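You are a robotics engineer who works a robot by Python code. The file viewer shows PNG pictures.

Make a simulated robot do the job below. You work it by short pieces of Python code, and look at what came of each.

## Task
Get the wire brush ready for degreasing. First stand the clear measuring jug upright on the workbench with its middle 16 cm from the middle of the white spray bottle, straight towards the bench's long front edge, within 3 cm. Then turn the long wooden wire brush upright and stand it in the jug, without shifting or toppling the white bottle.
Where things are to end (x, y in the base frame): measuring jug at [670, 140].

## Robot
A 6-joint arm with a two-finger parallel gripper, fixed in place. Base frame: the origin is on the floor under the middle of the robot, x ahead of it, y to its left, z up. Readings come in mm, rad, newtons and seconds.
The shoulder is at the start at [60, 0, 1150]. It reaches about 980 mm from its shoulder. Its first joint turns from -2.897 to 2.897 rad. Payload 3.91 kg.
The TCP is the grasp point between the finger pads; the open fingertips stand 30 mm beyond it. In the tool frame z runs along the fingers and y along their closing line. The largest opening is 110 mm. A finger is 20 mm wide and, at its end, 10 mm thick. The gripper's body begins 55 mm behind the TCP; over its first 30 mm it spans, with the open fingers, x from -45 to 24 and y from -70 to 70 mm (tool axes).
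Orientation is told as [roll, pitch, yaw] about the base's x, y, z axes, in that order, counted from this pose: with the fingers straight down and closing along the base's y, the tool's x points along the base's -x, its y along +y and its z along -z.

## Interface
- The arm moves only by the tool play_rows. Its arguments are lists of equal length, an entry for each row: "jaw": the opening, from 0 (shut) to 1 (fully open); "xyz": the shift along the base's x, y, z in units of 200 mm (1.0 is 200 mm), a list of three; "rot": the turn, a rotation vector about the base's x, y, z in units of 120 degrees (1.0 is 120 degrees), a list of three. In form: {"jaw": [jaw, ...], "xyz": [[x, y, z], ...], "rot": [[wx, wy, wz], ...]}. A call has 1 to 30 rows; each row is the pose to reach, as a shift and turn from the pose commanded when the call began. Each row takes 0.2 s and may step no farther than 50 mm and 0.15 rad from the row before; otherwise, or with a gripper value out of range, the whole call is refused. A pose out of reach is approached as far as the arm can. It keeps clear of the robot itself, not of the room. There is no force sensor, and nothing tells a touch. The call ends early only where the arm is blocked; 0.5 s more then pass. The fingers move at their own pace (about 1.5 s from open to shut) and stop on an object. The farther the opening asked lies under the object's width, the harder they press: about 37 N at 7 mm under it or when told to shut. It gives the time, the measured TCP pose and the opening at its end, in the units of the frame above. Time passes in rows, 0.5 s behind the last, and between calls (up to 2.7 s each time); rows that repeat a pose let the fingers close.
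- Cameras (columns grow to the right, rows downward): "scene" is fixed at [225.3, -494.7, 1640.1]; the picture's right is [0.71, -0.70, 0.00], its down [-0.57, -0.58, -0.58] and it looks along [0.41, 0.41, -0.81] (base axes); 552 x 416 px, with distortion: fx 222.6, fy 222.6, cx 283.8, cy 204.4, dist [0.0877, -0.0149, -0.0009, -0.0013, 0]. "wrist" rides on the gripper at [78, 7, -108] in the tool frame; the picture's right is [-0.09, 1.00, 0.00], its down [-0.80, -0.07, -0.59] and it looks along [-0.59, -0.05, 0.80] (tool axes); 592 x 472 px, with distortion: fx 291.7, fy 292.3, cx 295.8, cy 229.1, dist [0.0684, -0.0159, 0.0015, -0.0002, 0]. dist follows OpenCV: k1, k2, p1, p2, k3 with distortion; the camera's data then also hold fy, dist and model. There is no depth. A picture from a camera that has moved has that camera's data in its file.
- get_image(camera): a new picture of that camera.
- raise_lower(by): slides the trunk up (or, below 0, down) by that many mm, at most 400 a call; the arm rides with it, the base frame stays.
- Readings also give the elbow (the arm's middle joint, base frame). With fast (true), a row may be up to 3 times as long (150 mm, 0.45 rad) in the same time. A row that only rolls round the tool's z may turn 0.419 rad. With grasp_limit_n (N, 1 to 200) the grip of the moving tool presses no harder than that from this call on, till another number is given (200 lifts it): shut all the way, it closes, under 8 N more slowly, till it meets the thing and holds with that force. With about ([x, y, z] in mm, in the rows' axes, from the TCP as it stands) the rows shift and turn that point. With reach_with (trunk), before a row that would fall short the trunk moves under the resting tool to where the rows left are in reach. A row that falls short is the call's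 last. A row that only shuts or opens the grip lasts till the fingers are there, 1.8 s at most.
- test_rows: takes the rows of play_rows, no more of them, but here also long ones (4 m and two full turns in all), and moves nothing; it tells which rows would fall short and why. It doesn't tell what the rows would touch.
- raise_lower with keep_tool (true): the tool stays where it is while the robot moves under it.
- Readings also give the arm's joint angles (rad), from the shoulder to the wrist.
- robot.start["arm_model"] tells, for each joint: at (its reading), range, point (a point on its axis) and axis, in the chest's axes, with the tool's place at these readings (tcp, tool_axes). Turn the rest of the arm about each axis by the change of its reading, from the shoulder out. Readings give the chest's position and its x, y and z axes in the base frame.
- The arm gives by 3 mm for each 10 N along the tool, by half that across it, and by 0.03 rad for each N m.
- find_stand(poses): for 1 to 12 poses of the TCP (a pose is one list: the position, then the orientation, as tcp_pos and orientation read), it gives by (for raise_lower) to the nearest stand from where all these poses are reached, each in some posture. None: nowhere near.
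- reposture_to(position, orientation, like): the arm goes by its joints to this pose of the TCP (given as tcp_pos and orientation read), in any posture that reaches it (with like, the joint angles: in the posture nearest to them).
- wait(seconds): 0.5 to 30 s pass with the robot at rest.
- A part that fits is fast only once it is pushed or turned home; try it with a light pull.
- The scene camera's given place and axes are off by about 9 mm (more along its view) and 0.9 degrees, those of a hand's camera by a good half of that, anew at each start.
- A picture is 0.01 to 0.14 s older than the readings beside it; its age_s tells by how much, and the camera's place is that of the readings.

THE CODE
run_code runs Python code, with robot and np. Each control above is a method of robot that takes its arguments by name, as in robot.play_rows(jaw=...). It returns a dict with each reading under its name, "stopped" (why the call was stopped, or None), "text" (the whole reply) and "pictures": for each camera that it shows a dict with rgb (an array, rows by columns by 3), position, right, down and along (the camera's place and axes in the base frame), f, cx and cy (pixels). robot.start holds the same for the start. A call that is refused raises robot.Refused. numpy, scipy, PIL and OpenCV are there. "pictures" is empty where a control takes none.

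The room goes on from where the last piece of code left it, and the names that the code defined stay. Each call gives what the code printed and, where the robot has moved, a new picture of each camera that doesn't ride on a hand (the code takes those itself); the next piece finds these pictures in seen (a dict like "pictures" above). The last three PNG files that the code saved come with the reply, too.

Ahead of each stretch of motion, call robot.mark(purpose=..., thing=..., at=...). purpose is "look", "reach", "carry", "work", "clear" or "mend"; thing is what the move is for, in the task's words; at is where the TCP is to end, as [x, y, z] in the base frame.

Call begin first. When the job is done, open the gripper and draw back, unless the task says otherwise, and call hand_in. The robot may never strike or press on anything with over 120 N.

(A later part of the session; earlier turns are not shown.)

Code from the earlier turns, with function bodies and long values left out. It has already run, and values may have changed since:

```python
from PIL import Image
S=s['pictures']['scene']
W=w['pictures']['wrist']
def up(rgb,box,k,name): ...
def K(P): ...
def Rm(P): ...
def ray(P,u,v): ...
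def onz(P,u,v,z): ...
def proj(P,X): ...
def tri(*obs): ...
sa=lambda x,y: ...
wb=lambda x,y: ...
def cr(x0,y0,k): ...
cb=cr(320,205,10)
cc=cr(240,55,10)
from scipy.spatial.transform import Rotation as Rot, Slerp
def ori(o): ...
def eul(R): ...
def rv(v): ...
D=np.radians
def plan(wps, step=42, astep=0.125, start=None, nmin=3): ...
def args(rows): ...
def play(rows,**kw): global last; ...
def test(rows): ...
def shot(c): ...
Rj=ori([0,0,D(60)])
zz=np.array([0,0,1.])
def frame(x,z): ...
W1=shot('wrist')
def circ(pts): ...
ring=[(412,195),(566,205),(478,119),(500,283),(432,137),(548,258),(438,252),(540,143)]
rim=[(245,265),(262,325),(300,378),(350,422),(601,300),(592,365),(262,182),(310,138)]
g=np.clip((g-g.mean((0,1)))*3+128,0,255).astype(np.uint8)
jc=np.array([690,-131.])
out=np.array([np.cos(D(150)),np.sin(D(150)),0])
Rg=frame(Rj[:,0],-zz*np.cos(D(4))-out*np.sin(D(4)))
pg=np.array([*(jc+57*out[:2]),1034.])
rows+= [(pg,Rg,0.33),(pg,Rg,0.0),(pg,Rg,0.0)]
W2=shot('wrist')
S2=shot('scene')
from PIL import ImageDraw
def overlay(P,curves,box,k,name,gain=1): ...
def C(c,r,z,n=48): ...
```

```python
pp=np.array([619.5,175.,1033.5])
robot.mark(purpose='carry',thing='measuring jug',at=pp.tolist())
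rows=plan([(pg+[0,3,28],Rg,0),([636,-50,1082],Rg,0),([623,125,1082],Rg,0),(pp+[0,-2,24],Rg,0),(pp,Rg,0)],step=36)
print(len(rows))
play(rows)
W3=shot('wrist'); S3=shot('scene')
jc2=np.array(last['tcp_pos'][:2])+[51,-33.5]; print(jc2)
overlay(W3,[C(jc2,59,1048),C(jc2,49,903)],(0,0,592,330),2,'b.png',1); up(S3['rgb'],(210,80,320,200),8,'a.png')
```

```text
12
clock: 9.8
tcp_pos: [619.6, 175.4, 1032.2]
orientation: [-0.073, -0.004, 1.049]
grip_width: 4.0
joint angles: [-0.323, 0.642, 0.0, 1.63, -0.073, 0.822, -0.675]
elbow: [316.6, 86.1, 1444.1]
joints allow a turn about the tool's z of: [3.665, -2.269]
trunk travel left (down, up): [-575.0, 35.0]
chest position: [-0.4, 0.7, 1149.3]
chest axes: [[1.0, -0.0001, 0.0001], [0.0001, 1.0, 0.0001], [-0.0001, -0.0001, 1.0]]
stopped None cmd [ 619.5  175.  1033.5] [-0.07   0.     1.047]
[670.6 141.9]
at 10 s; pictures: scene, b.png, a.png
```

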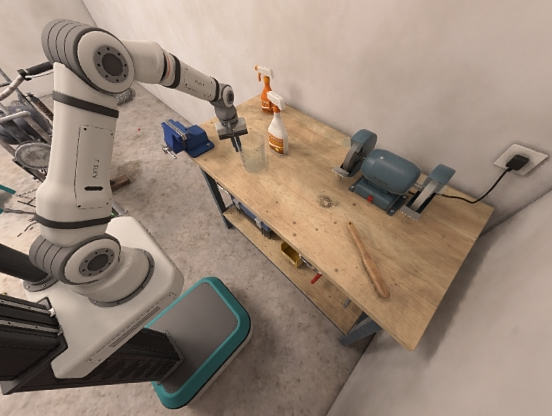

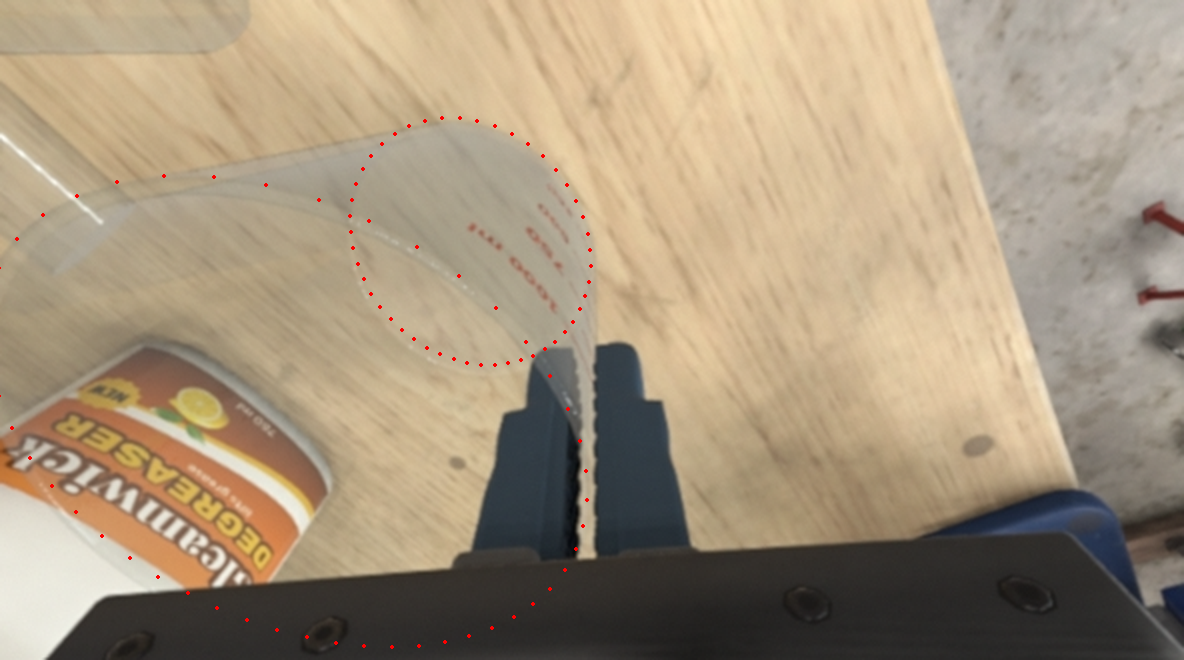

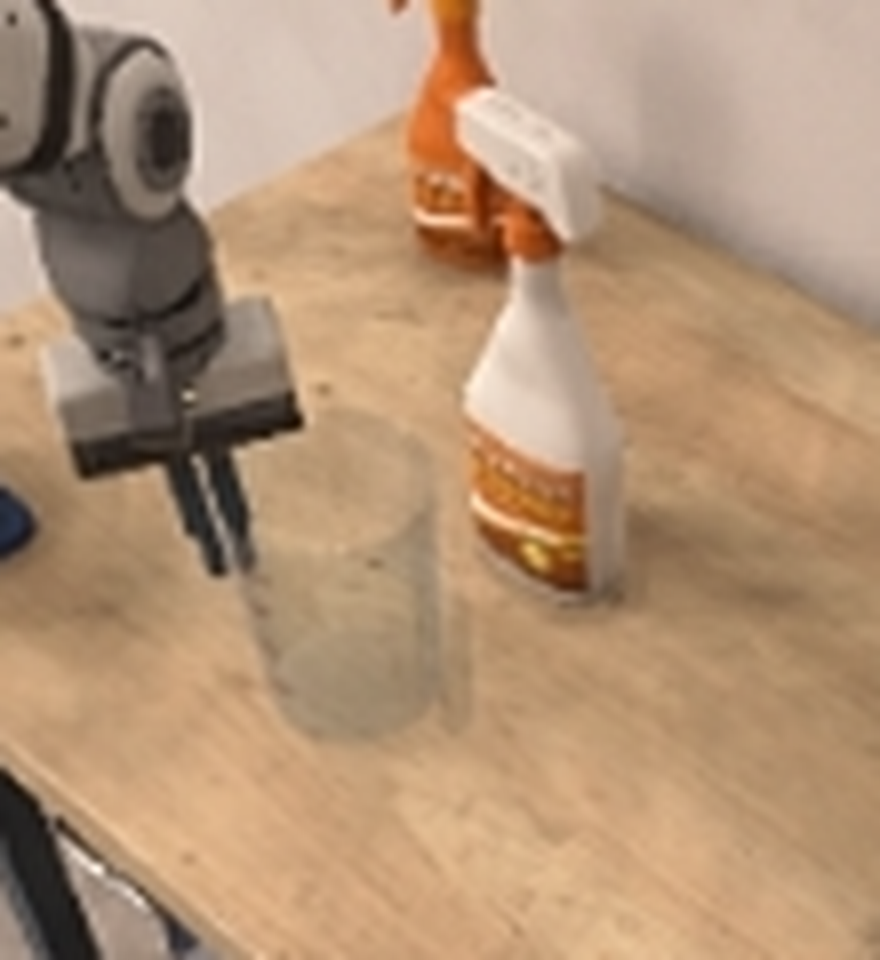

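```python
print('bottle base',[onz(W3,*wb(*p),900).round() for p in [(148,339),(250,385),(333,478)]])
print('grinder base',[onz(S,*sa(*p),903).round() for p in [(513,558),(680,662)]])
print('rest L',tri((S,*sa(505,505)),(W1,*wb(0,190))), [onz(S,*sa(*p),985).round() for p in [(452,483),(500,508),(722,645),(785,682)]])
print('bottle top',[onz(S,*cc(*p),z).round() for p,z in [((365,555),1110),((350,400),1170),((350,400),1180)]])
d=np.array([554-693,-584+362,0.]); d/=np.linalg.norm(d); print(d,np.degrees(np.arctan2(d[1],d[0])))
A=35
Rb=frame(d,-zz*np.cos(D(A))+d*np.sin(D(A)))
pre=np.array([693,-362,1065.])+d*55
rows=[(pp,Rg,0.33)]*2+plan([(pp+[-2,1,45],Rg,.33),(pp+[0,-25,85],Rg,.36),([640,-80,1130],Slerp([0,1],Rot.from_matrix([Rg,Rb]))(0.5).as_matrix(),.5),(pre,Rb,.6)],start=dict(p=pp,R=Rg,j=.33))
print(len(rows),pre); test(rows)
```

```text
bottle base [array([825.,  88., 900.]), array([806., 129., 900.]), array([818., 190., 900.])]
grinder base [array([ 844., -255.,  903.]), array([ 850., -445.,  903.])]
rest L (array([ 806.19145921, -244.01216638, 1004.70183871]), [0.7, 0.7]) [array([ 812., -181.,  985.]), array([ 818., -235.,  985.]), array([ 822., -466.,  985.]), array([ 824., -520.,  985.])]
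bottle top [array([ 802.,  134., 1110.]), array([ 803.,  141., 1170.]), array([ 791.,  128., 1180.])]
[-0.53068513 -0.84756905  0.        ] -122.05175776656299
20 [ 663.81231804 -408.61629781 1065.        ]
every row is in reach
at 10 s; pictures: scene
```

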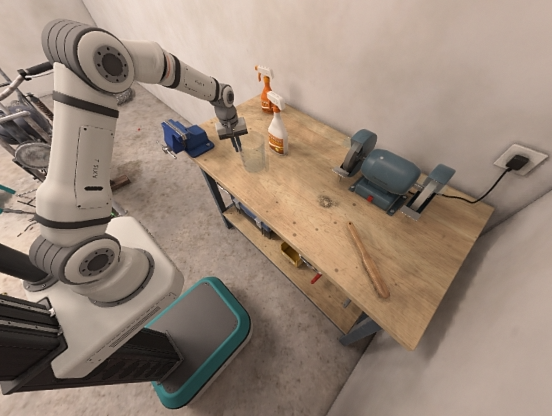

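```python
pc=pp+[-2,-2,72]
robot.mark(purpose='clear',thing='measuring jug',at=pc.tolist())
play([(pp,Rg,0.33)]+plan([(pc,Rg,.33)],start=dict(p=pp,R=Rg,j=.33),step=40))
W4=shot('wrist')
assert last['stopped'] is None
robot.mark(purpose='reach',thing='wire brush',at=pre.tolist())
rows=plan([([622,110,1125],Slerp([0,1],Rot.from_matrix([Rg,Rb]))(0.1).as_matrix(),.36),([640,-120,1125],Slerp([0,1],Rot.from_matrix([Rg,Rb]))(0.55).as_matrix(),.5),(pre,Rb,.6)],step=46)
play(rows)
W5=shot('wrist'); S5=shot('scene')
up(W4['rgb'],(0,0,592,330),2,'a.png'); up(W5['rgb'],(100,0,480,300),3,'b.png'); up(S5['rgb'],(220,50,460,330),4,'c.png')
```

```text
clock: 11.6
tcp_pos: [616.3, 172.6, 1104.3]
orientation: [-0.073, -0.004, 1.049]
grip_width: 35.7
joint angles: [-0.319, 0.543, 0.0, 1.585, -0.065, 0.965, -0.693]
elbow: [286.9, 74.4, 1472.0]
joints allow a turn about the tool's z of: [3.665, -2.269]
trunk travel left (down, up): [-575.0, 35.0]
chest position: [-0.4, 0.8, 1149.2]
chest axes: [[1.0, -0.0001, 0.0001], [0.0001, 1.0, 0.0001], [-0.0001, -0.0001, 1.0]]
stopped None cmd [ 617.5  173.  1105.5] [-0.07   0.     1.047]
clock: 15.1
tcp_pos: [665.7, -409.5, 1065.4]
orientation: [0.004, 0.611, 1.012]
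grip_width: 65.7
joint angles: [0.435, 1.08, 0.0, 0.787, -0.616, 1.401, -1.299]
elbow: [396.6, -154.7, 1303.7]
joints allow a turn about the tool's z of: [4.189, -1.571]
trunk travel left (down, up): [-575.0, 35.0]
chest position: [-0.1, 0.8, 1149.3]
chest axes: [[1.0, -0.0001, -0.0002], [0.0001, 1.0, 0.0], [0.0002, 0.0, 1.0]]
stopped None cmd [ 663.8 -408.6 1065. ] [0.    0.611 1.011]
at 15 s; pictures: scene, a.png, b.png, c.png
```

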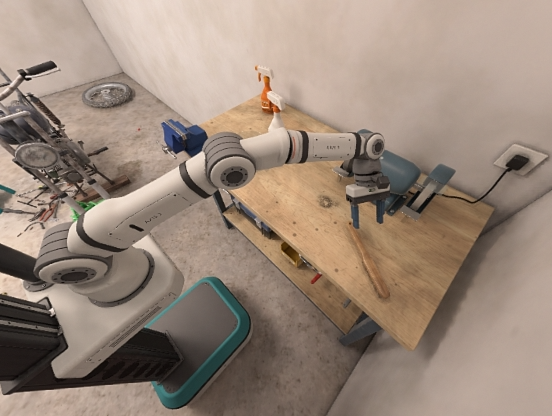

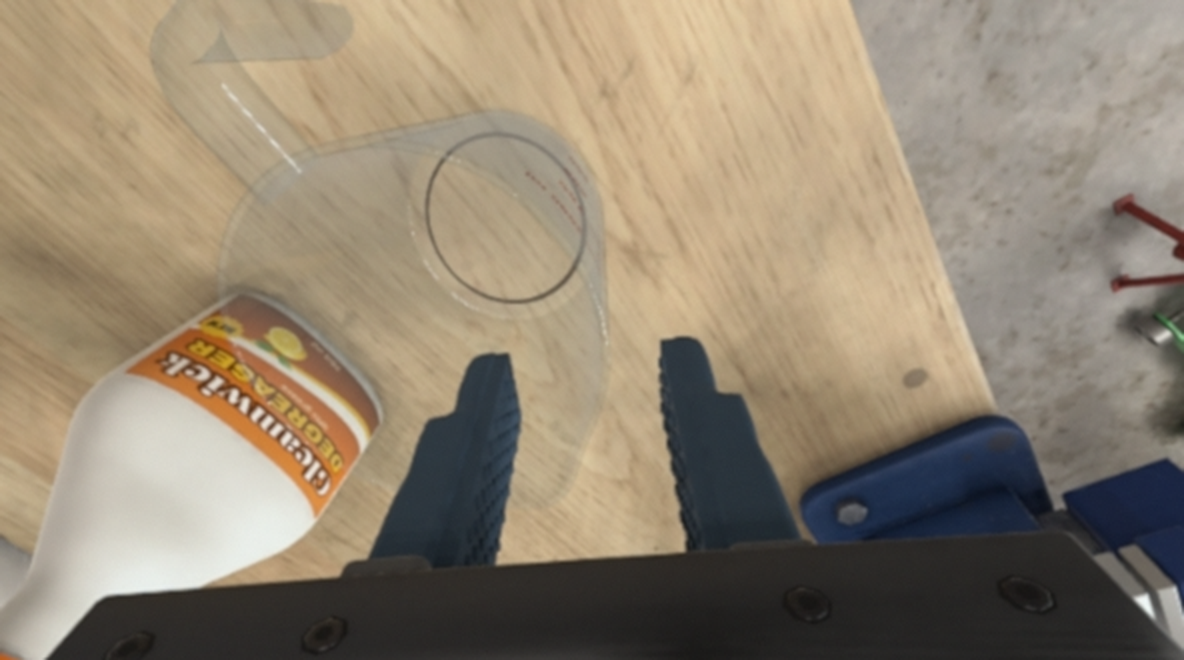

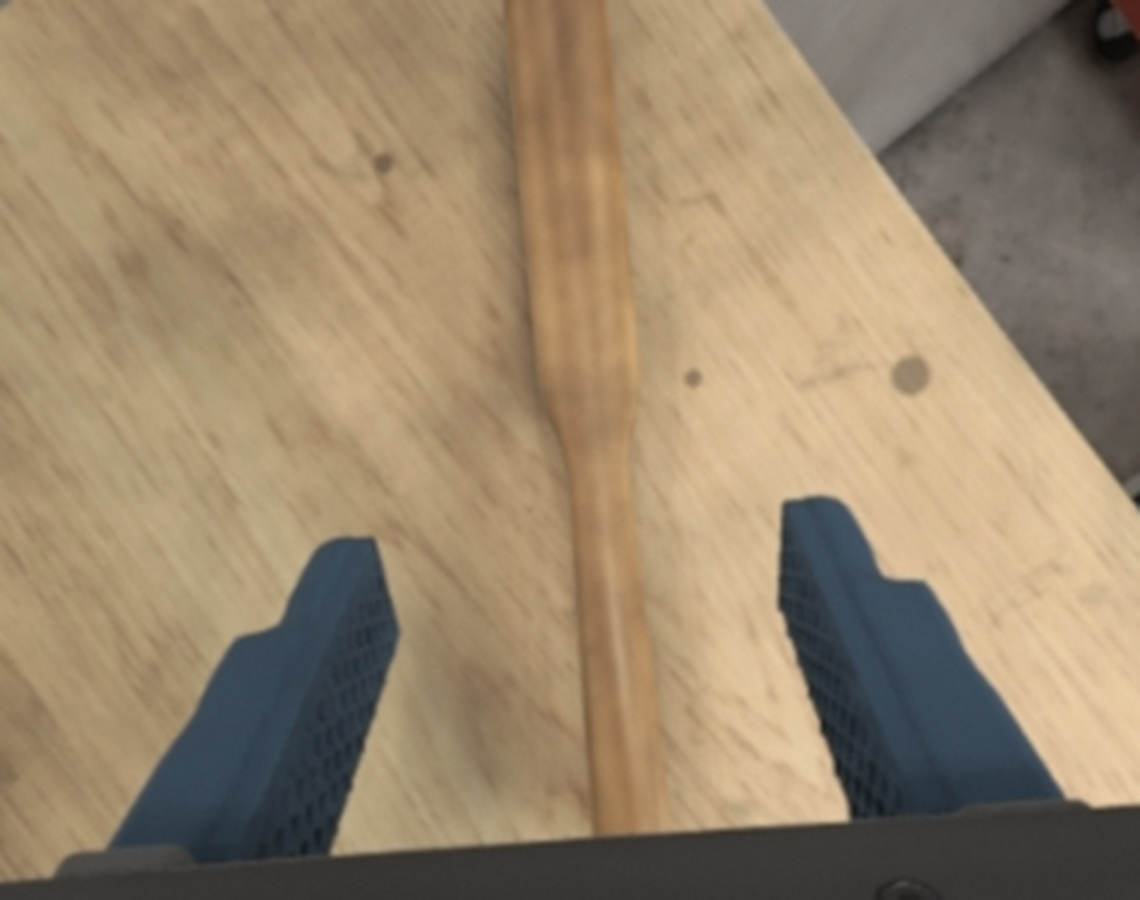

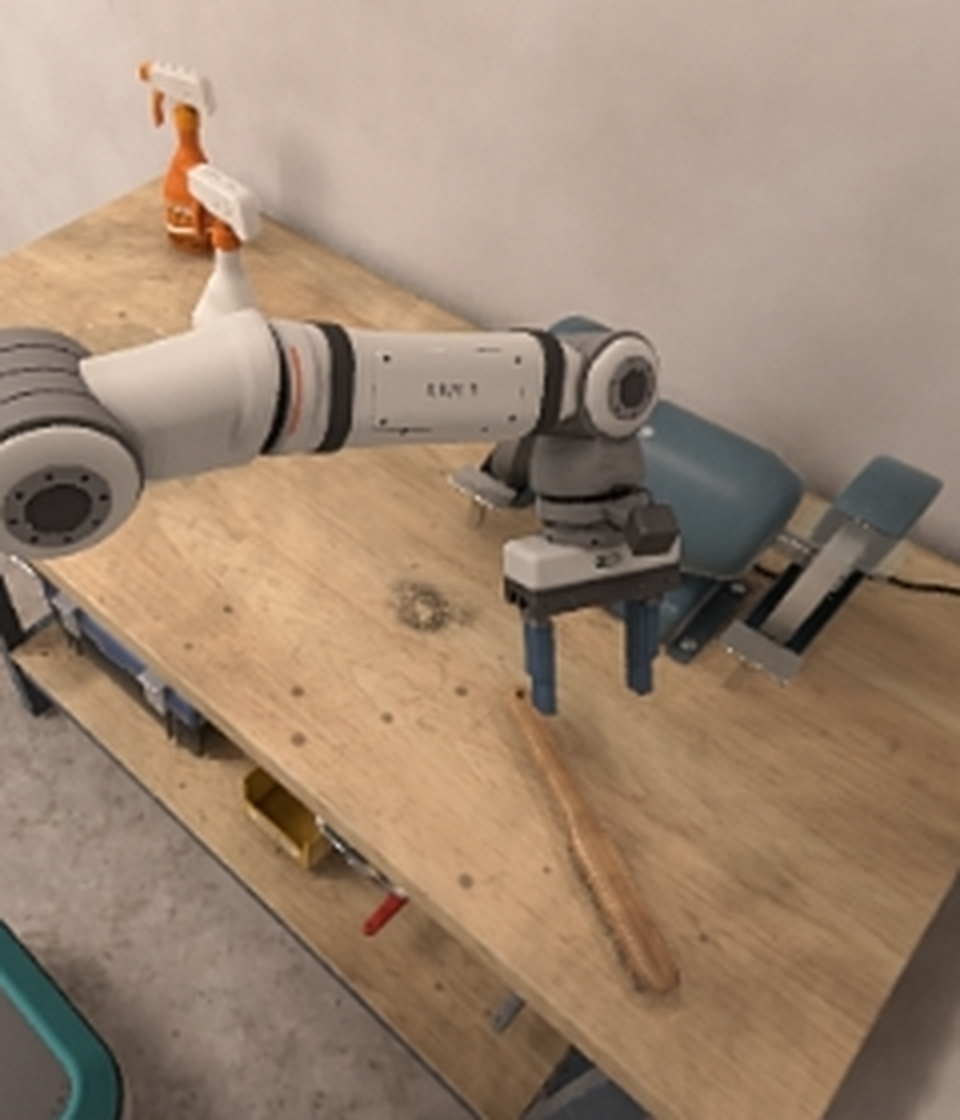

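```python
from scipy.optimize import least_squares
ring=[(427,205),(585,225),(495,132),(516,301),(448,149),(568,275),(455,272),(562,162)]
print('jug',circ([onz(W4,*wb(*p),902) for p in ring]))
w5=cr(100,0,3)
ob=[ # scene px, list of wrist obs
 (cb(165,652),[(W5,w5(910,374))]),(cb(366,625),[(W5,w5(693,378))]),(cb(759,795),[(W5,w5(383,162))]),
 (sa(228,609),[(W1,wb(692,167)),(W2,wb(751,221))]),(sa(189,646),[(W1,wb(799,74)),(W2,wb(917,96)),(W,wb(282,360))]),
 (cb(152,178),[(W,wb(129,498))]),(sa(387,717),[(W,wb(121,442))]),(sa(298,739),[(W,wb(121,372))]),(sa(297,691),[(W,wb(180,404))]),
 (cc(168,953),[(W,wb(620,509)),(W3,wb(457,463))])]
def adj(P,x):
    Q=dict(P);R=rv(x[3:6]);Q['position']=P['position']+x[:3]
    for k in('right','down','along'):Q[k]=R@P[k]
    return Q
Xs=[np.mean([onz(P,*p,900) for P,p in o],axis=0) for s_,o in ob]
def res(x):
    Q=adj(S,x); return np.r_[np.concatenate([(proj(Q,X)[0]-s_)/0.5 for X,(s_,o) in zip(Xs,ob)]),x[:3]/8,x[3:]/0.012]
f=least_squares(res,np.zeros(6));print(f.x.round(4),(f.fun[:-6]*.5).round(1)); Sc=adj(S,f.x)
for (s_,o),X in zip(ob,Xs): print(X.round(),tri((S,*s_),*[(P,*p) for P,p in o])[0].round())
print('hole',tri((Sc,*cb(300,185)),(W,*wb(60,534))))
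# centre line in wrist: plane through camera; intersect with scene rays of the centre line
for z in (930,940):
    print(z)
    for l,r in [((507,10),(606,10)),((524,200),(625,200)),((540,370),(638,370)),((570,470),(632,470)),((578,600),(643,600)),((586,720),(658,720)),((594,825),(662,825))]:
        a,b=onz(W5,*w5(*l),z),onz(W5,*w5(*r),z); print(((a+b)/2).round(1),np.linalg.norm(a-b).round(1),((a+b)/2-[693,-362,z])@d)
up(S['rgb'],(335,210,400,305),12,'a.png')
```

```text
jug (array([671.1, 143.5]), np.float64(40.6), array([-0.1, -0.1, -0.5,  0.6,  0.5, -0.3, -0.4,  0.3]))
[-3.3392 -1.6791 -2.5914  0.0133 -0.0052 -0.017 ] [-0.9  0.3 -0.6 -0.  -0.1 -0.  -0.4  0.5 -0.5  0.4  0.9 -0.3  0.7 -0.3
  0.5 -0.1  0.7 -0.1 -0.1 -0.3]
[ 531. -429.  900.] [ 531. -431.  901.]
[ 587. -471.  900.] [ 587. -473.  899.]
[ 628. -589.  900.] [ 629. -590.  901.]
[591. -85. 900.] [591. -81. 886.]
[531. -89. 900.] [530. -90. 897.]
[ 684. -318.  900.] [ 680. -316.  900.]
[ 612. -285.  900.] [ 609. -285.  899.]
[ 535. -241.  900.] [ 532. -242.  897.]
[ 573. -205.  900.] [ 569. -205.  898.]
[752. 220. 900.] [747. 219. 897.]
hole (array([ 690.93083799, -365.96744981,  942.48489015]), [1.5, 1.5])
930
[ 565.1 -572.9  930. ] 28.9 246.64291536343853
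[ 592.2 -527.3  930. ] 30.0 193.63594683501847
[ 617.8 -485.3  930. ] 29.5 144.39860633983756
[ 632.3 -459.2  930. ] 18.8 114.60176717582243
[ 653.1 -426.   930. ] 19.8 75.37395717257662
[ 671.9 -394.5  930. ] 22.0 38.700953468779566
[ 689.4 -367.5  930. ] 20.8 6.603239137698428
940
[ 568.7 -566.7  940. ] 27.8 239.48230275068704
[ 594.7 -522.8  940. ] 28.9 188.45838579459834
[ 619.4 -482.3  940. ] 28.4 141.0630707575238
[ 633.4 -457.3  940. ] 18.1 112.38096556896745
[ 653.4 -425.3  940. ] 19.1 74.62071299195615
[ 671.5 -394.9  940. ] 21.2 39.319688476479264
[ 688.3 -369.   940. ] 20.0 8.422786503463184
at 15 s; pictures: a.png
```

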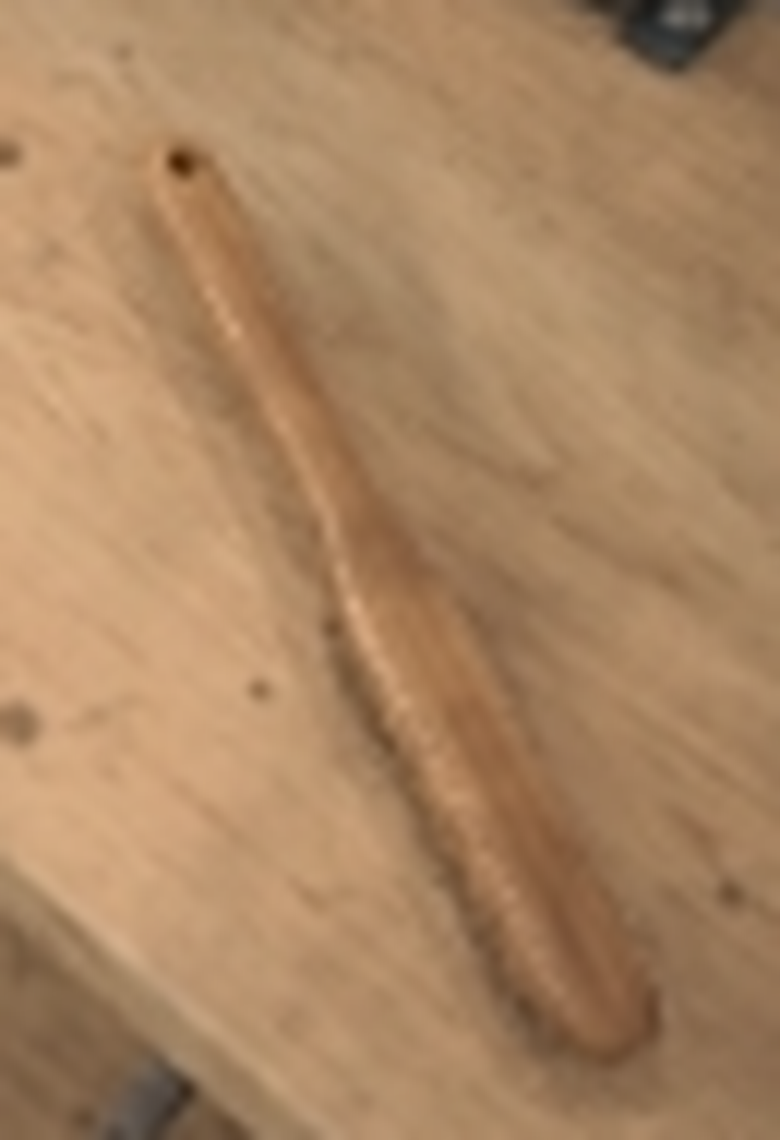

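```python
c5=cr(335,210,12)
p0=np.array([689.,-368.,0]); d=np.array([566.-689,-571+368,0]); d/=np.linalg.norm(d); nrm=np.cross(zz,d); print(d)
def onplane(P,u,v):
    o,r=ray(P,u,v); t=((p0-o)@nrm)/(r@nrm); X=o+t*r; return X.round(1),round((X-p0)@d,1)
for p in [(180,160),(180,140),(236,280),(320,450),(413,650),(515,850),(590,1000),(615,1060)]: print(p,onplane(Sc,*c5(*p)))
w0=cr(0,200,6)
for p in [(182,404),(243,395),(100,362),(0,335),(0,303),(0,367)]: print(p,onplane(W,*w0(*p)))
print([((onz(Sc,*c5(*p),935)-p0)@d).round() for p in [(180,140),(615,1060),(400,600)]])
```

```text
[-0.51820834 -0.85525442  0.        ]
(180, 160) (array([ 690.4, -365.6,  941.5]), np.float64(-2.8))
(180, 140) (array([ 692.2, -362.8,  947.7]), np.float64(-6.1))
(236, 280) (array([ 669.5, -400.2,  938.2]), np.float64(37.6))
(320, 450) (array([ 641.1, -447. ,  936.2]), np.float64(92.3))
(413, 650) (array([ 611.4, -496.1,  930.7]), np.float64(149.7))
(515, 850) (array([ 583.4, -542.3,  930. ]), np.float64(203.8))
(590, 1000) (array([ 564.2, -573.9,  928.6]), np.float64(240.7))
(615, 1060) (array([ 557.3, -585.4,  925.5]), np.float64(254.2))
(182, 404) (array([ 691.4, -364. ,  944.7]), np.float64(-4.7))
(243, 395) (array([ 697.6, -353.8,  934.9]), np.float64(-16.6))
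(100, 362) (array([ 676.5, -388.7,  936.7]), np.float64(24.2))
(0, 335) (array([ 661.8, -413. ,  936.5]), np.float64(52.6))
(0, 303) (array([ 657.4, -420.2,  924.1]), np.float64(61.0))
(0, 367) (array([ 666. , -405.9,  948.6]), np.float64(44.3))
[np.float64(-13.0), np.float64(256.0), np.float64(137.0)]
at 15 s; pictures: none, as the robot has not moved
```

```python
Rb=frame(d,-zz*np.cos(D(A))+d*np.sin(D(A)))
pb=p0+d*63+[0,0,939.]
print(pb)
robot.mark(purpose='reach',thing='wire brush',at=pb.tolist())
rows=plan([(pb+[-0.7,0.4,0],Rb,0.42)],step=34); q=rows[-1][0]
rows+=[(q,Rb,.42),(q,Rb,0),(q,Rb,0)]
play(rows,grasp_limit_n=200)
W6=shot('wrist'); S6=shot('scene'); g6=last
up(W6['rgb'],(100,0,480,300),3,'b.png'); up(S6['rgb'],(300,130,440,320),6,'a.png')
```

```text
[ 656.35287454 -421.88102819  939.        ]
clock: 17.8
tcp_pos: [656.7, -421.8, 937.8]
orientation: [0.002, 0.607, 1.022]
grip_width: 19.8
joint angles: [0.456, 1.225, 0.0, 0.841, -0.651, 1.22, -1.203]
elbow: [407.5, -171.1, 1250.2]
joints allow a turn about the tool's z of: [4.189, -1.745]
trunk travel left (down, up): [-575.0, 35.0]
chest position: [-0.1, 0.8, 1149.2]
chest axes: [[1.0, 0.0, -0.0002], [0.0, 1.0, 0.0], [0.0002, 0.0, 1.0]]
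stopped None cmd [ 655.7 -421.5  939. ] [0.    0.611 1.026]
at 18 s; pictures: scene, b.png, a.png
```

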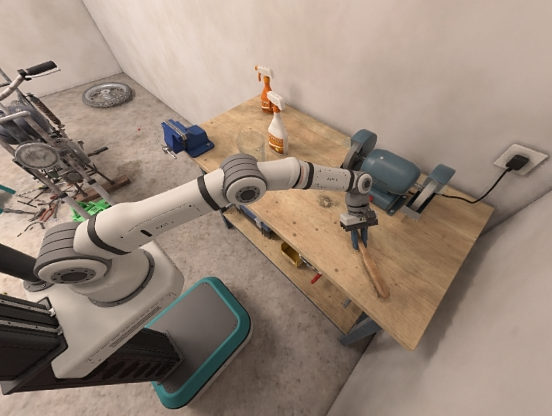

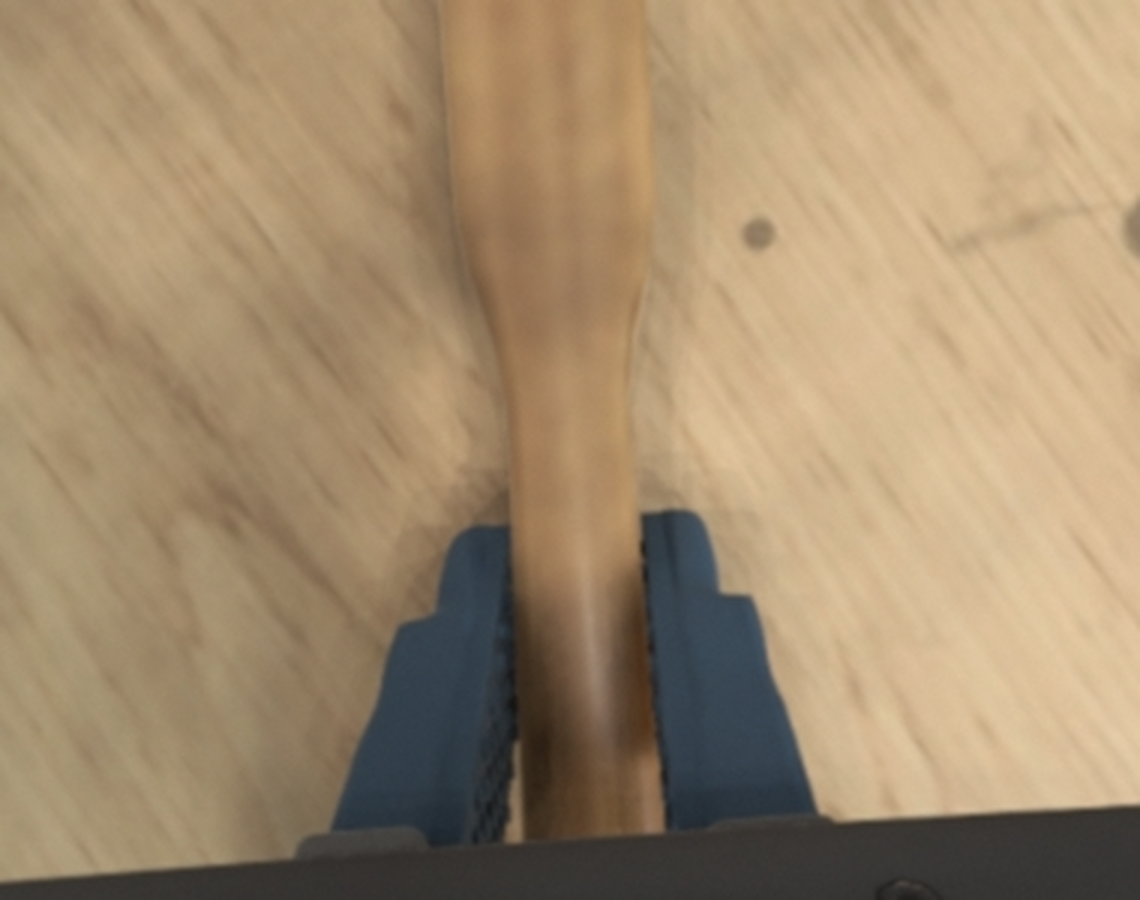

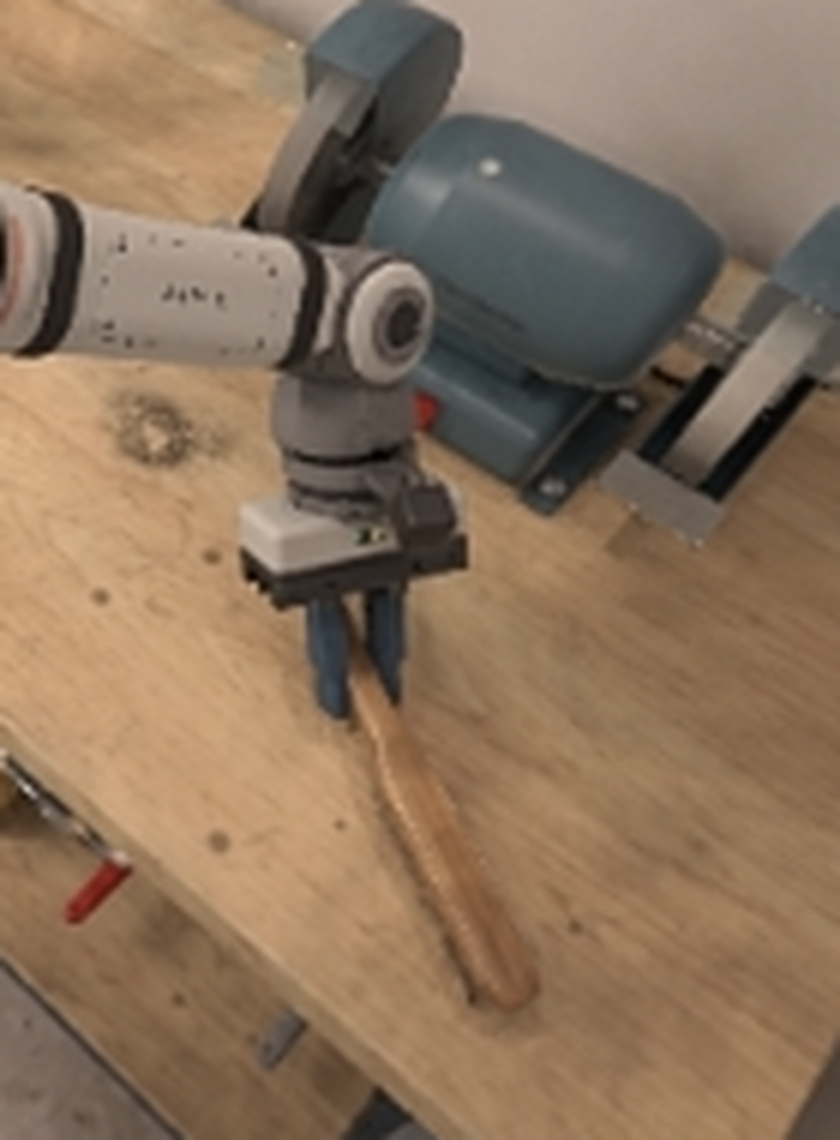

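```python
Tp=np.array(g6['tcp_pos']); TR=ori(g6['orientation'])
def bp(s,z,l=0): return TR.T@(p0+d*s+nrm*l+[0,0,z]-Tp)
tip=bp(258,930)
model=np.array([bp(s,z,l) for s,z,l in [(258,930,0),(250,937,12),(250,937,-12),(248,900,13),(248,900,-13),(135,900,13),(135,900,-13),(135,938,14),(135,938,-14),(-16,936,0)]])
jc3=np.array([671.,143.]); AZ=48; LEAN=10
h=np.array([np.cos(D(AZ)),np.sin(D(AZ)),0])
upv=zz*np.cos(D(LEAN))+h*np.sin(D(LEAN)); br=h*np.cos(D(LEAN))-zz*np.sin(D(LEAN))   # handle direction, bristle direction
Rmove=np.array([-upv,br,np.cross(-upv,br)]).T@np.array([d,-zz,np.cross(d,-zz)])
Rp=Rmove@Rb
pf=np.array([*(jc3-5*h[:2]),904.])-Rp@tip
print(pf.round(1),eul(Rp).round(3))
M=pf+model@Rp.T; print(np.c_[M.round(),np.linalg.norm(M[:,:2]-jc3,axis=1).round()])
hov=pf+[0,0,172]
sl=lambda t:Slerp([0,1],Rot.from_matrix([Rb,Rp]))(t).as_matrix()
rows=plan([(q+[-3,3,60],Rb,0),([648,-330,1130],sl(.3),0),([655,-110,1250],sl(.75),0),([678,70,1278],sl(.97),0),(hov,Rp,0)],step=44,astep=.12)
print(len(rows)); test(rows+[(pf,Rp,0)])
for p,R,j in rows:
    M=p+model@R.T; i=M[:,2].argmin(); print(p.round(),M[i].round())
```

```text
[ 685.1  159.8 1097.5] [ 0.    -0.785  0.838]
[[ 668.  139.  904.    5.]
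 [ 673.  127.  913.   16.]
 [ 655.  143.  913.   16.]
 [ 698.  154.  909.   29.]
 [ 679.  171.  908.   29.]
 [ 711.  169. 1020.   48.]
 [ 692.  187. 1020.   48.]
 [ 687.  141. 1027.   16.]
 [ 666.  159. 1026.   17.]
 [ 695.  172. 1175.   38.]]
19
every row is in reach
[ 655. -421.  954.] [ 606. -477.  917.]
[ 653. -420.  983.] [ 605. -475.  946.]
[ 652. -413. 1024.] [ 546. -561.  974.]
[ 650. -391. 1063.] [ 546. -533.  992.]
[ 649. -361. 1100.] [ 549. -494. 1009.]
[ 648. -330. 1130.] [ 554. -452. 1020.]
[ 648. -298. 1157.] [ 560. -409. 1031.]
[ 649. -262. 1182.] [ 568. -360. 1042.]
[ 650. -222. 1205.] [ 578. -307. 1052.]
[ 652. -181. 1225.] [ 589. -251. 1061.]
[ 654. -140. 1241.] [ 601. -194. 1067.]
[ 656.  -99. 1253.] [ 613. -138. 1072.]
[ 660.  -57. 1262.] [ 626.  -85. 1078.]
[ 667.  -14. 1270.] [ 640.  -31. 1084.]
[ 673.   30. 1276.] [ 643.   -8. 1087.]
[ 678.   73. 1278.] [ 656.   46. 1086.]
[ 682.  116. 1276.] [ 662.   93. 1083.]
[ 684.  145. 1272.] [ 666.  124. 1079.]
[ 685.  160. 1270.] [ 668.  139. 1076.]
at 18 s; pictures: scene
```

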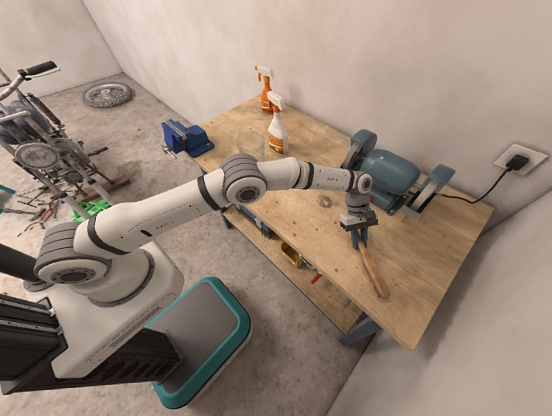

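```python
robot.mark(purpose='carry',thing='wire brush',at=hov.tolist())
play(rows)
W7=shot('wrist'); S7=shot('scene'); g7=last
M=np.array(g7['tcp_pos'])+model@ori(g7['orientation']).T
overlay(S7,[M,C(jc3,59,1048)],(190,20,320,190),6,'a.png')
overlay(W7,[M,C(jc3,59,1048)],(0,0,592,330),2,'b.png')
up(S7['rgb'],(190,20,320,190),6,'c.png')
```

```text
clock: 22.2
tcp_pos: [687.0, 160.1, 1269.3]
orientation: [-0.004, -0.783, 0.838]
grip_width: 19.9
joint angles: [-0.098, 0.351, 0.0, 1.588, 0.785, 0.733, -1.215]
elbow: [229.9, 18.6, 1514.5]
joints allow a turn about the tool's z of: [4.189, -1.745]
trunk travel left (down, up): [-575.0, 35.0]
chest position: [-0.1, 0.8, 1149.2]
chest axes: [[1.0, 0.0, -0.0002], [0.0, 1.0, 0.0], [0.0002, 0.0, 1.0]]
stopped None cmd [ 685.1  159.8 1269.5] [ 0.    -0.785  0.838]
at 22 s; pictures: scene, a.png, b.png, c.png
```

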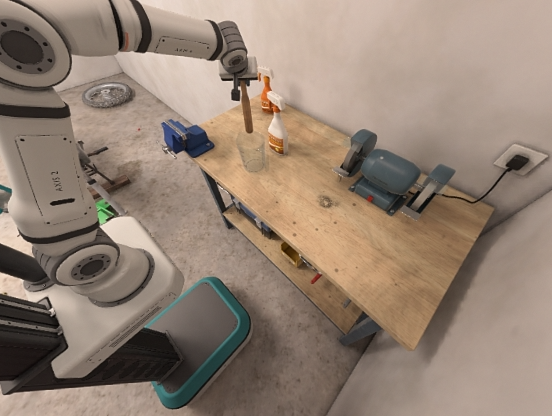

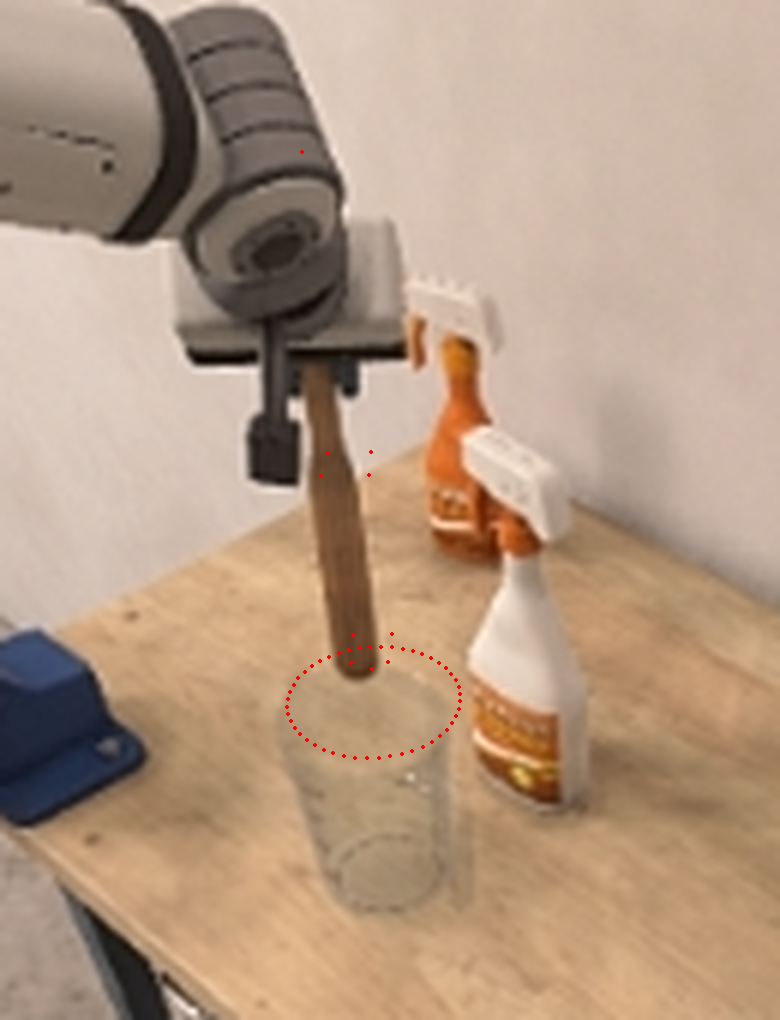

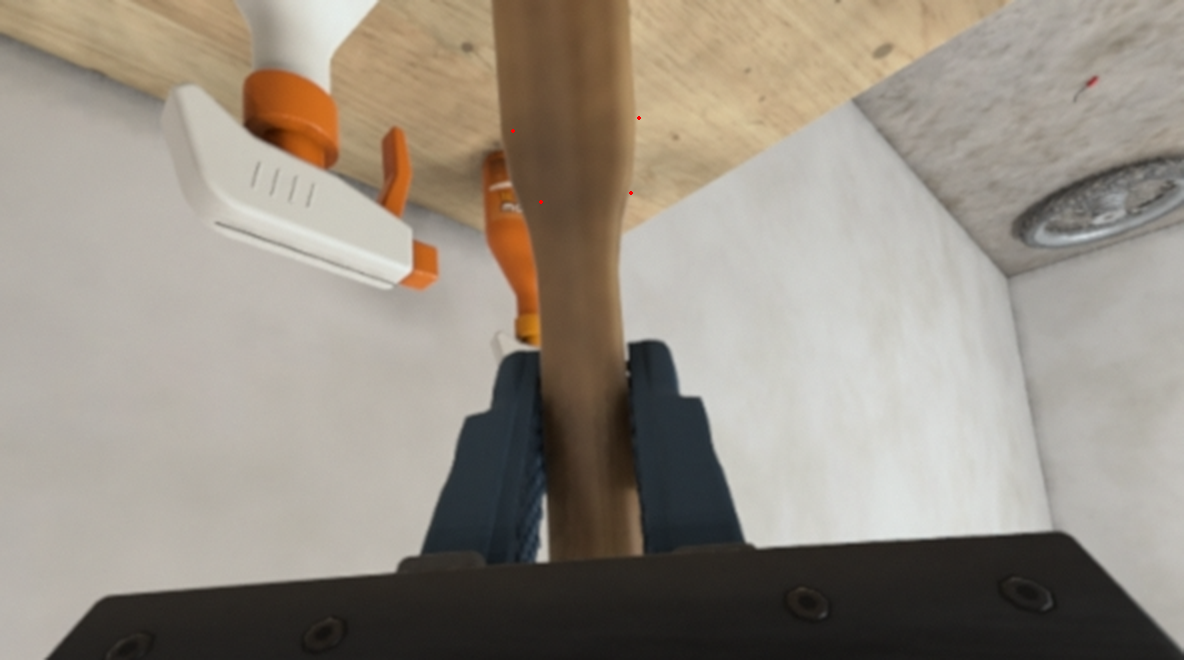

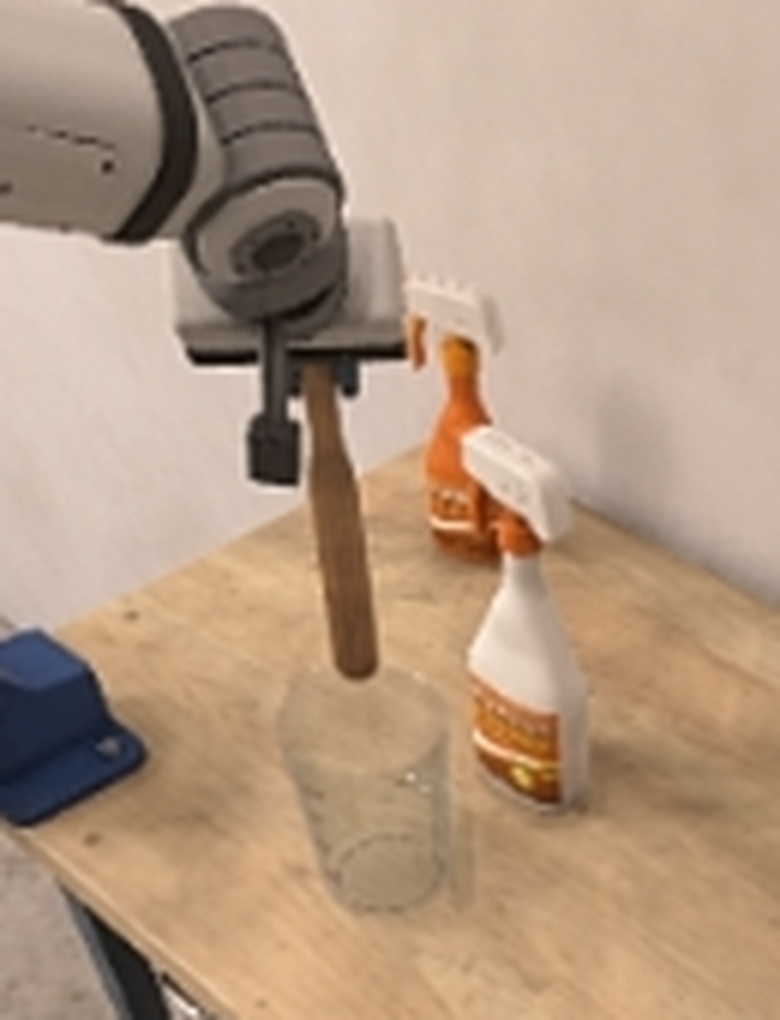

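```python
S7c=adj(S7,f.x)
overlay(S7c,[M,C(jc3,59,1048),C(jc3,41,901,24)],(215,70,295,180),9,'a.png',1.5)
Image.fromarray(np.hstack([W6['rgb'][:290,220:370],W7['rgb'][:290,220:370]])).resize((1200,1160),Image.LANCZOS).save('b.png')
print(M.round())
```

```text
[[ 670.  139. 1076.]
 [ 675.  127. 1085.]
 [ 657.  143. 1085.]
 [ 700.  153. 1080.]
 [ 681.  171. 1080.]
 [ 713.  169. 1192.]
 [ 694.  186. 1191.]
 [ 689.  141. 1198.]
 [ 668.  160. 1198.]
 [ 697.  173. 1346.]]
at 22 s; pictures: a.png, b.png
```

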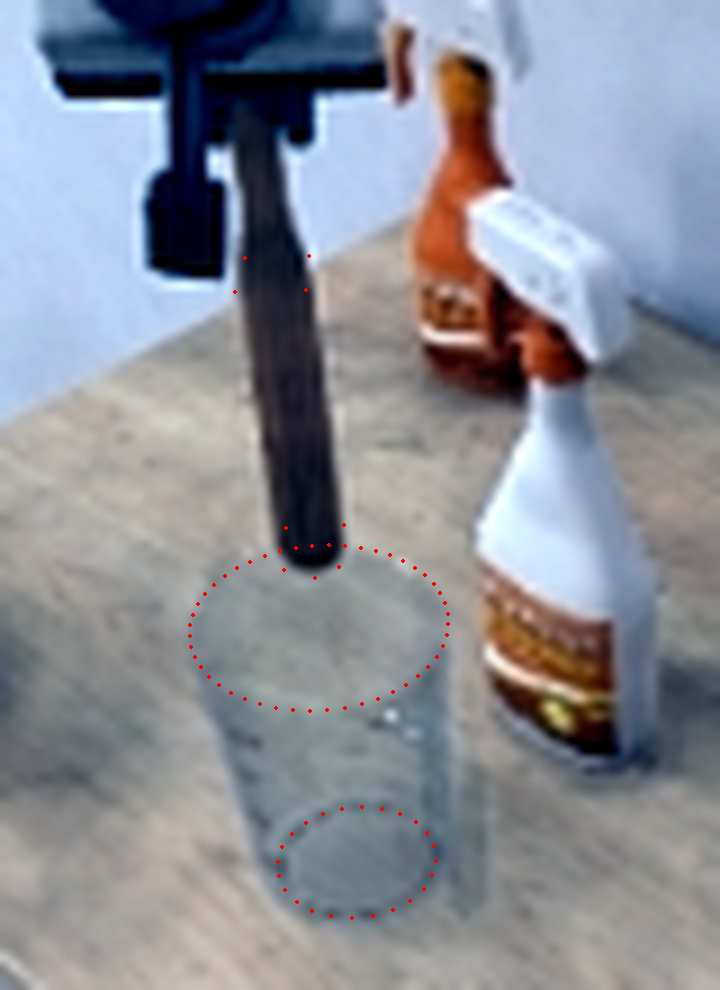

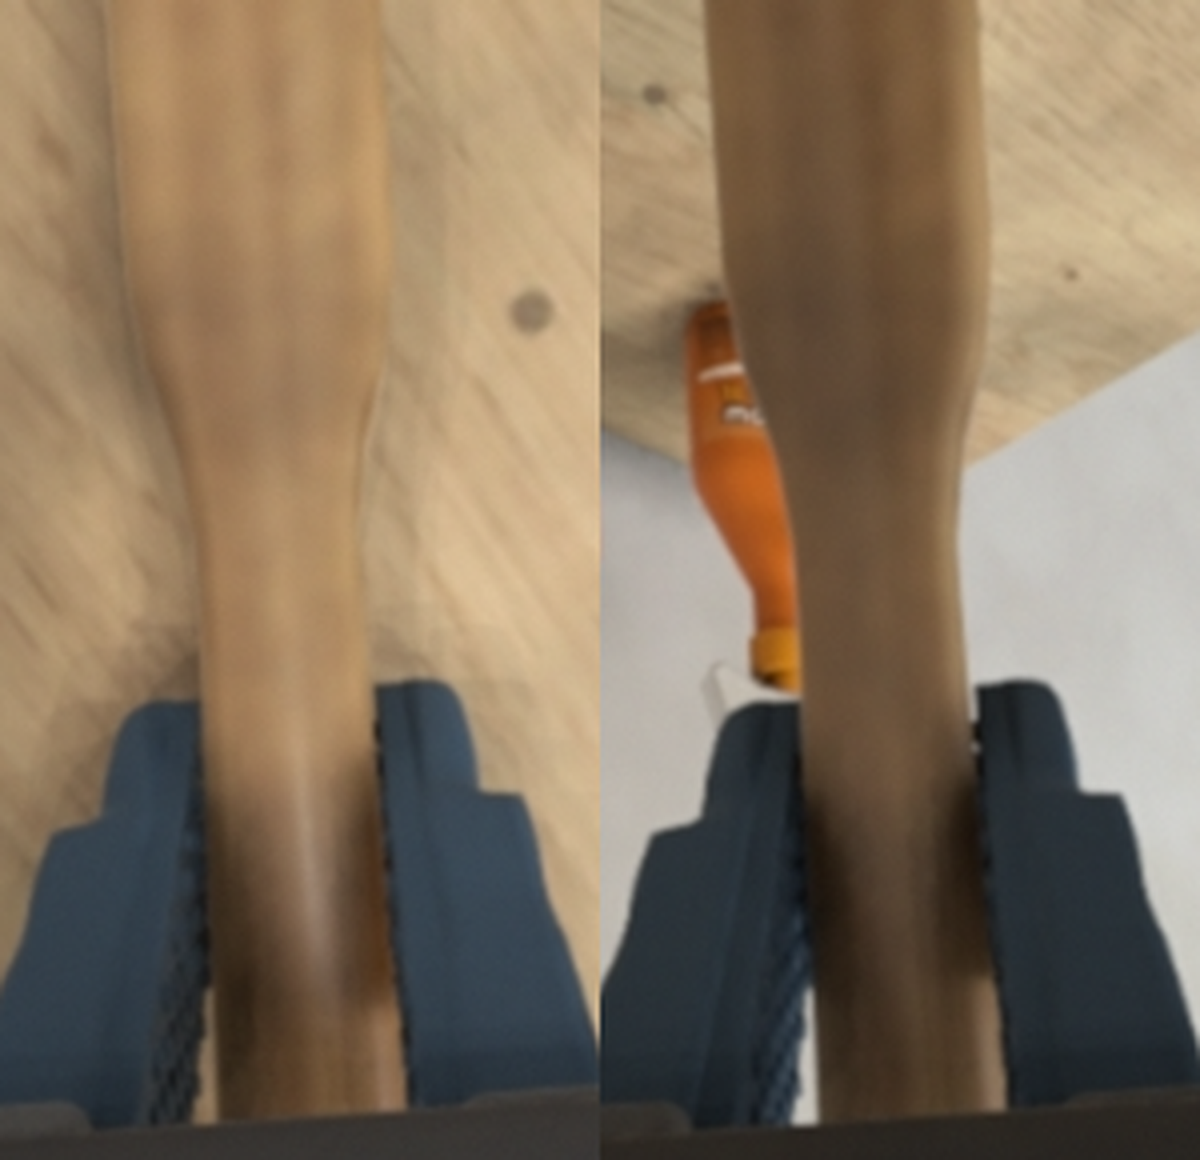

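```python
pe=pf-2*h+[-1,0,-0.5]
robot.mark(purpose='carry',thing='wire brush',at=pe.tolist())
rows=plan([(pe-4*h+[0,0,70],Rp,0),(pe+[0,0,6],Rp,0)],step=34)+[(pe+[0,0,2],Rp,0),(pe,Rp,0)]
play(rows)
W8=shot('wrist'); S8=shot('scene'); g8=last
M=np.array(g8['tcp_pos'])+model@ori(g8['orientation']).T; print(M.round())
overlay(adj(S8,f.x),[M,C(jc3,41,901,24)],(215,70,295,180),9,'a.png',1)
up(W8['rgb'],(0,0,592,330),2,'b.png')
Image.fromarray(np.hstack([W7['rgb'][:290,220:370],W8['rgb'][:290,220:370]])).resize((900,870),Image.LANCZOS).save('c.png')
```

```text
clock: 24.4
tcp_pos: [684.5, 159.4, 1094.9]
orientation: [-0.004, -0.781, 0.841]
grip_width: 19.9
joint angles: [-0.098, 0.541, 0.0, 1.805, 1.285, 0.517, -1.819]
elbow: [297.3, 24.1, 1474.6]
joints allow a turn about the tool's z of: [4.712, -1.222]
trunk travel left (down, up): [-575.0, 35.0]
chest position: [-0.1, 0.8, 1149.2]
chest axes: [[1.0, 0.0, -0.0002], [0.0, 1.0, 0.0], [0.0002, 0.0, 1.0]]
stopped None cmd [ 682.8  158.4 1097. ] [ 0.    -0.785  0.838]
[[ 667.  138.  901.]
 [ 672.  126.  911.]
 [ 654.  142.  911.]
 [ 697.  152.  906.]
 [ 678.  170.  906.]
 [ 711.  168. 1017.]
 [ 691.  186. 1017.]
 [ 686.  140. 1024.]
 [ 665.  159. 1024.]
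 [ 695.  172. 1172.]]
at 24 s; pictures: scene, a.png, b.png, c.png
```

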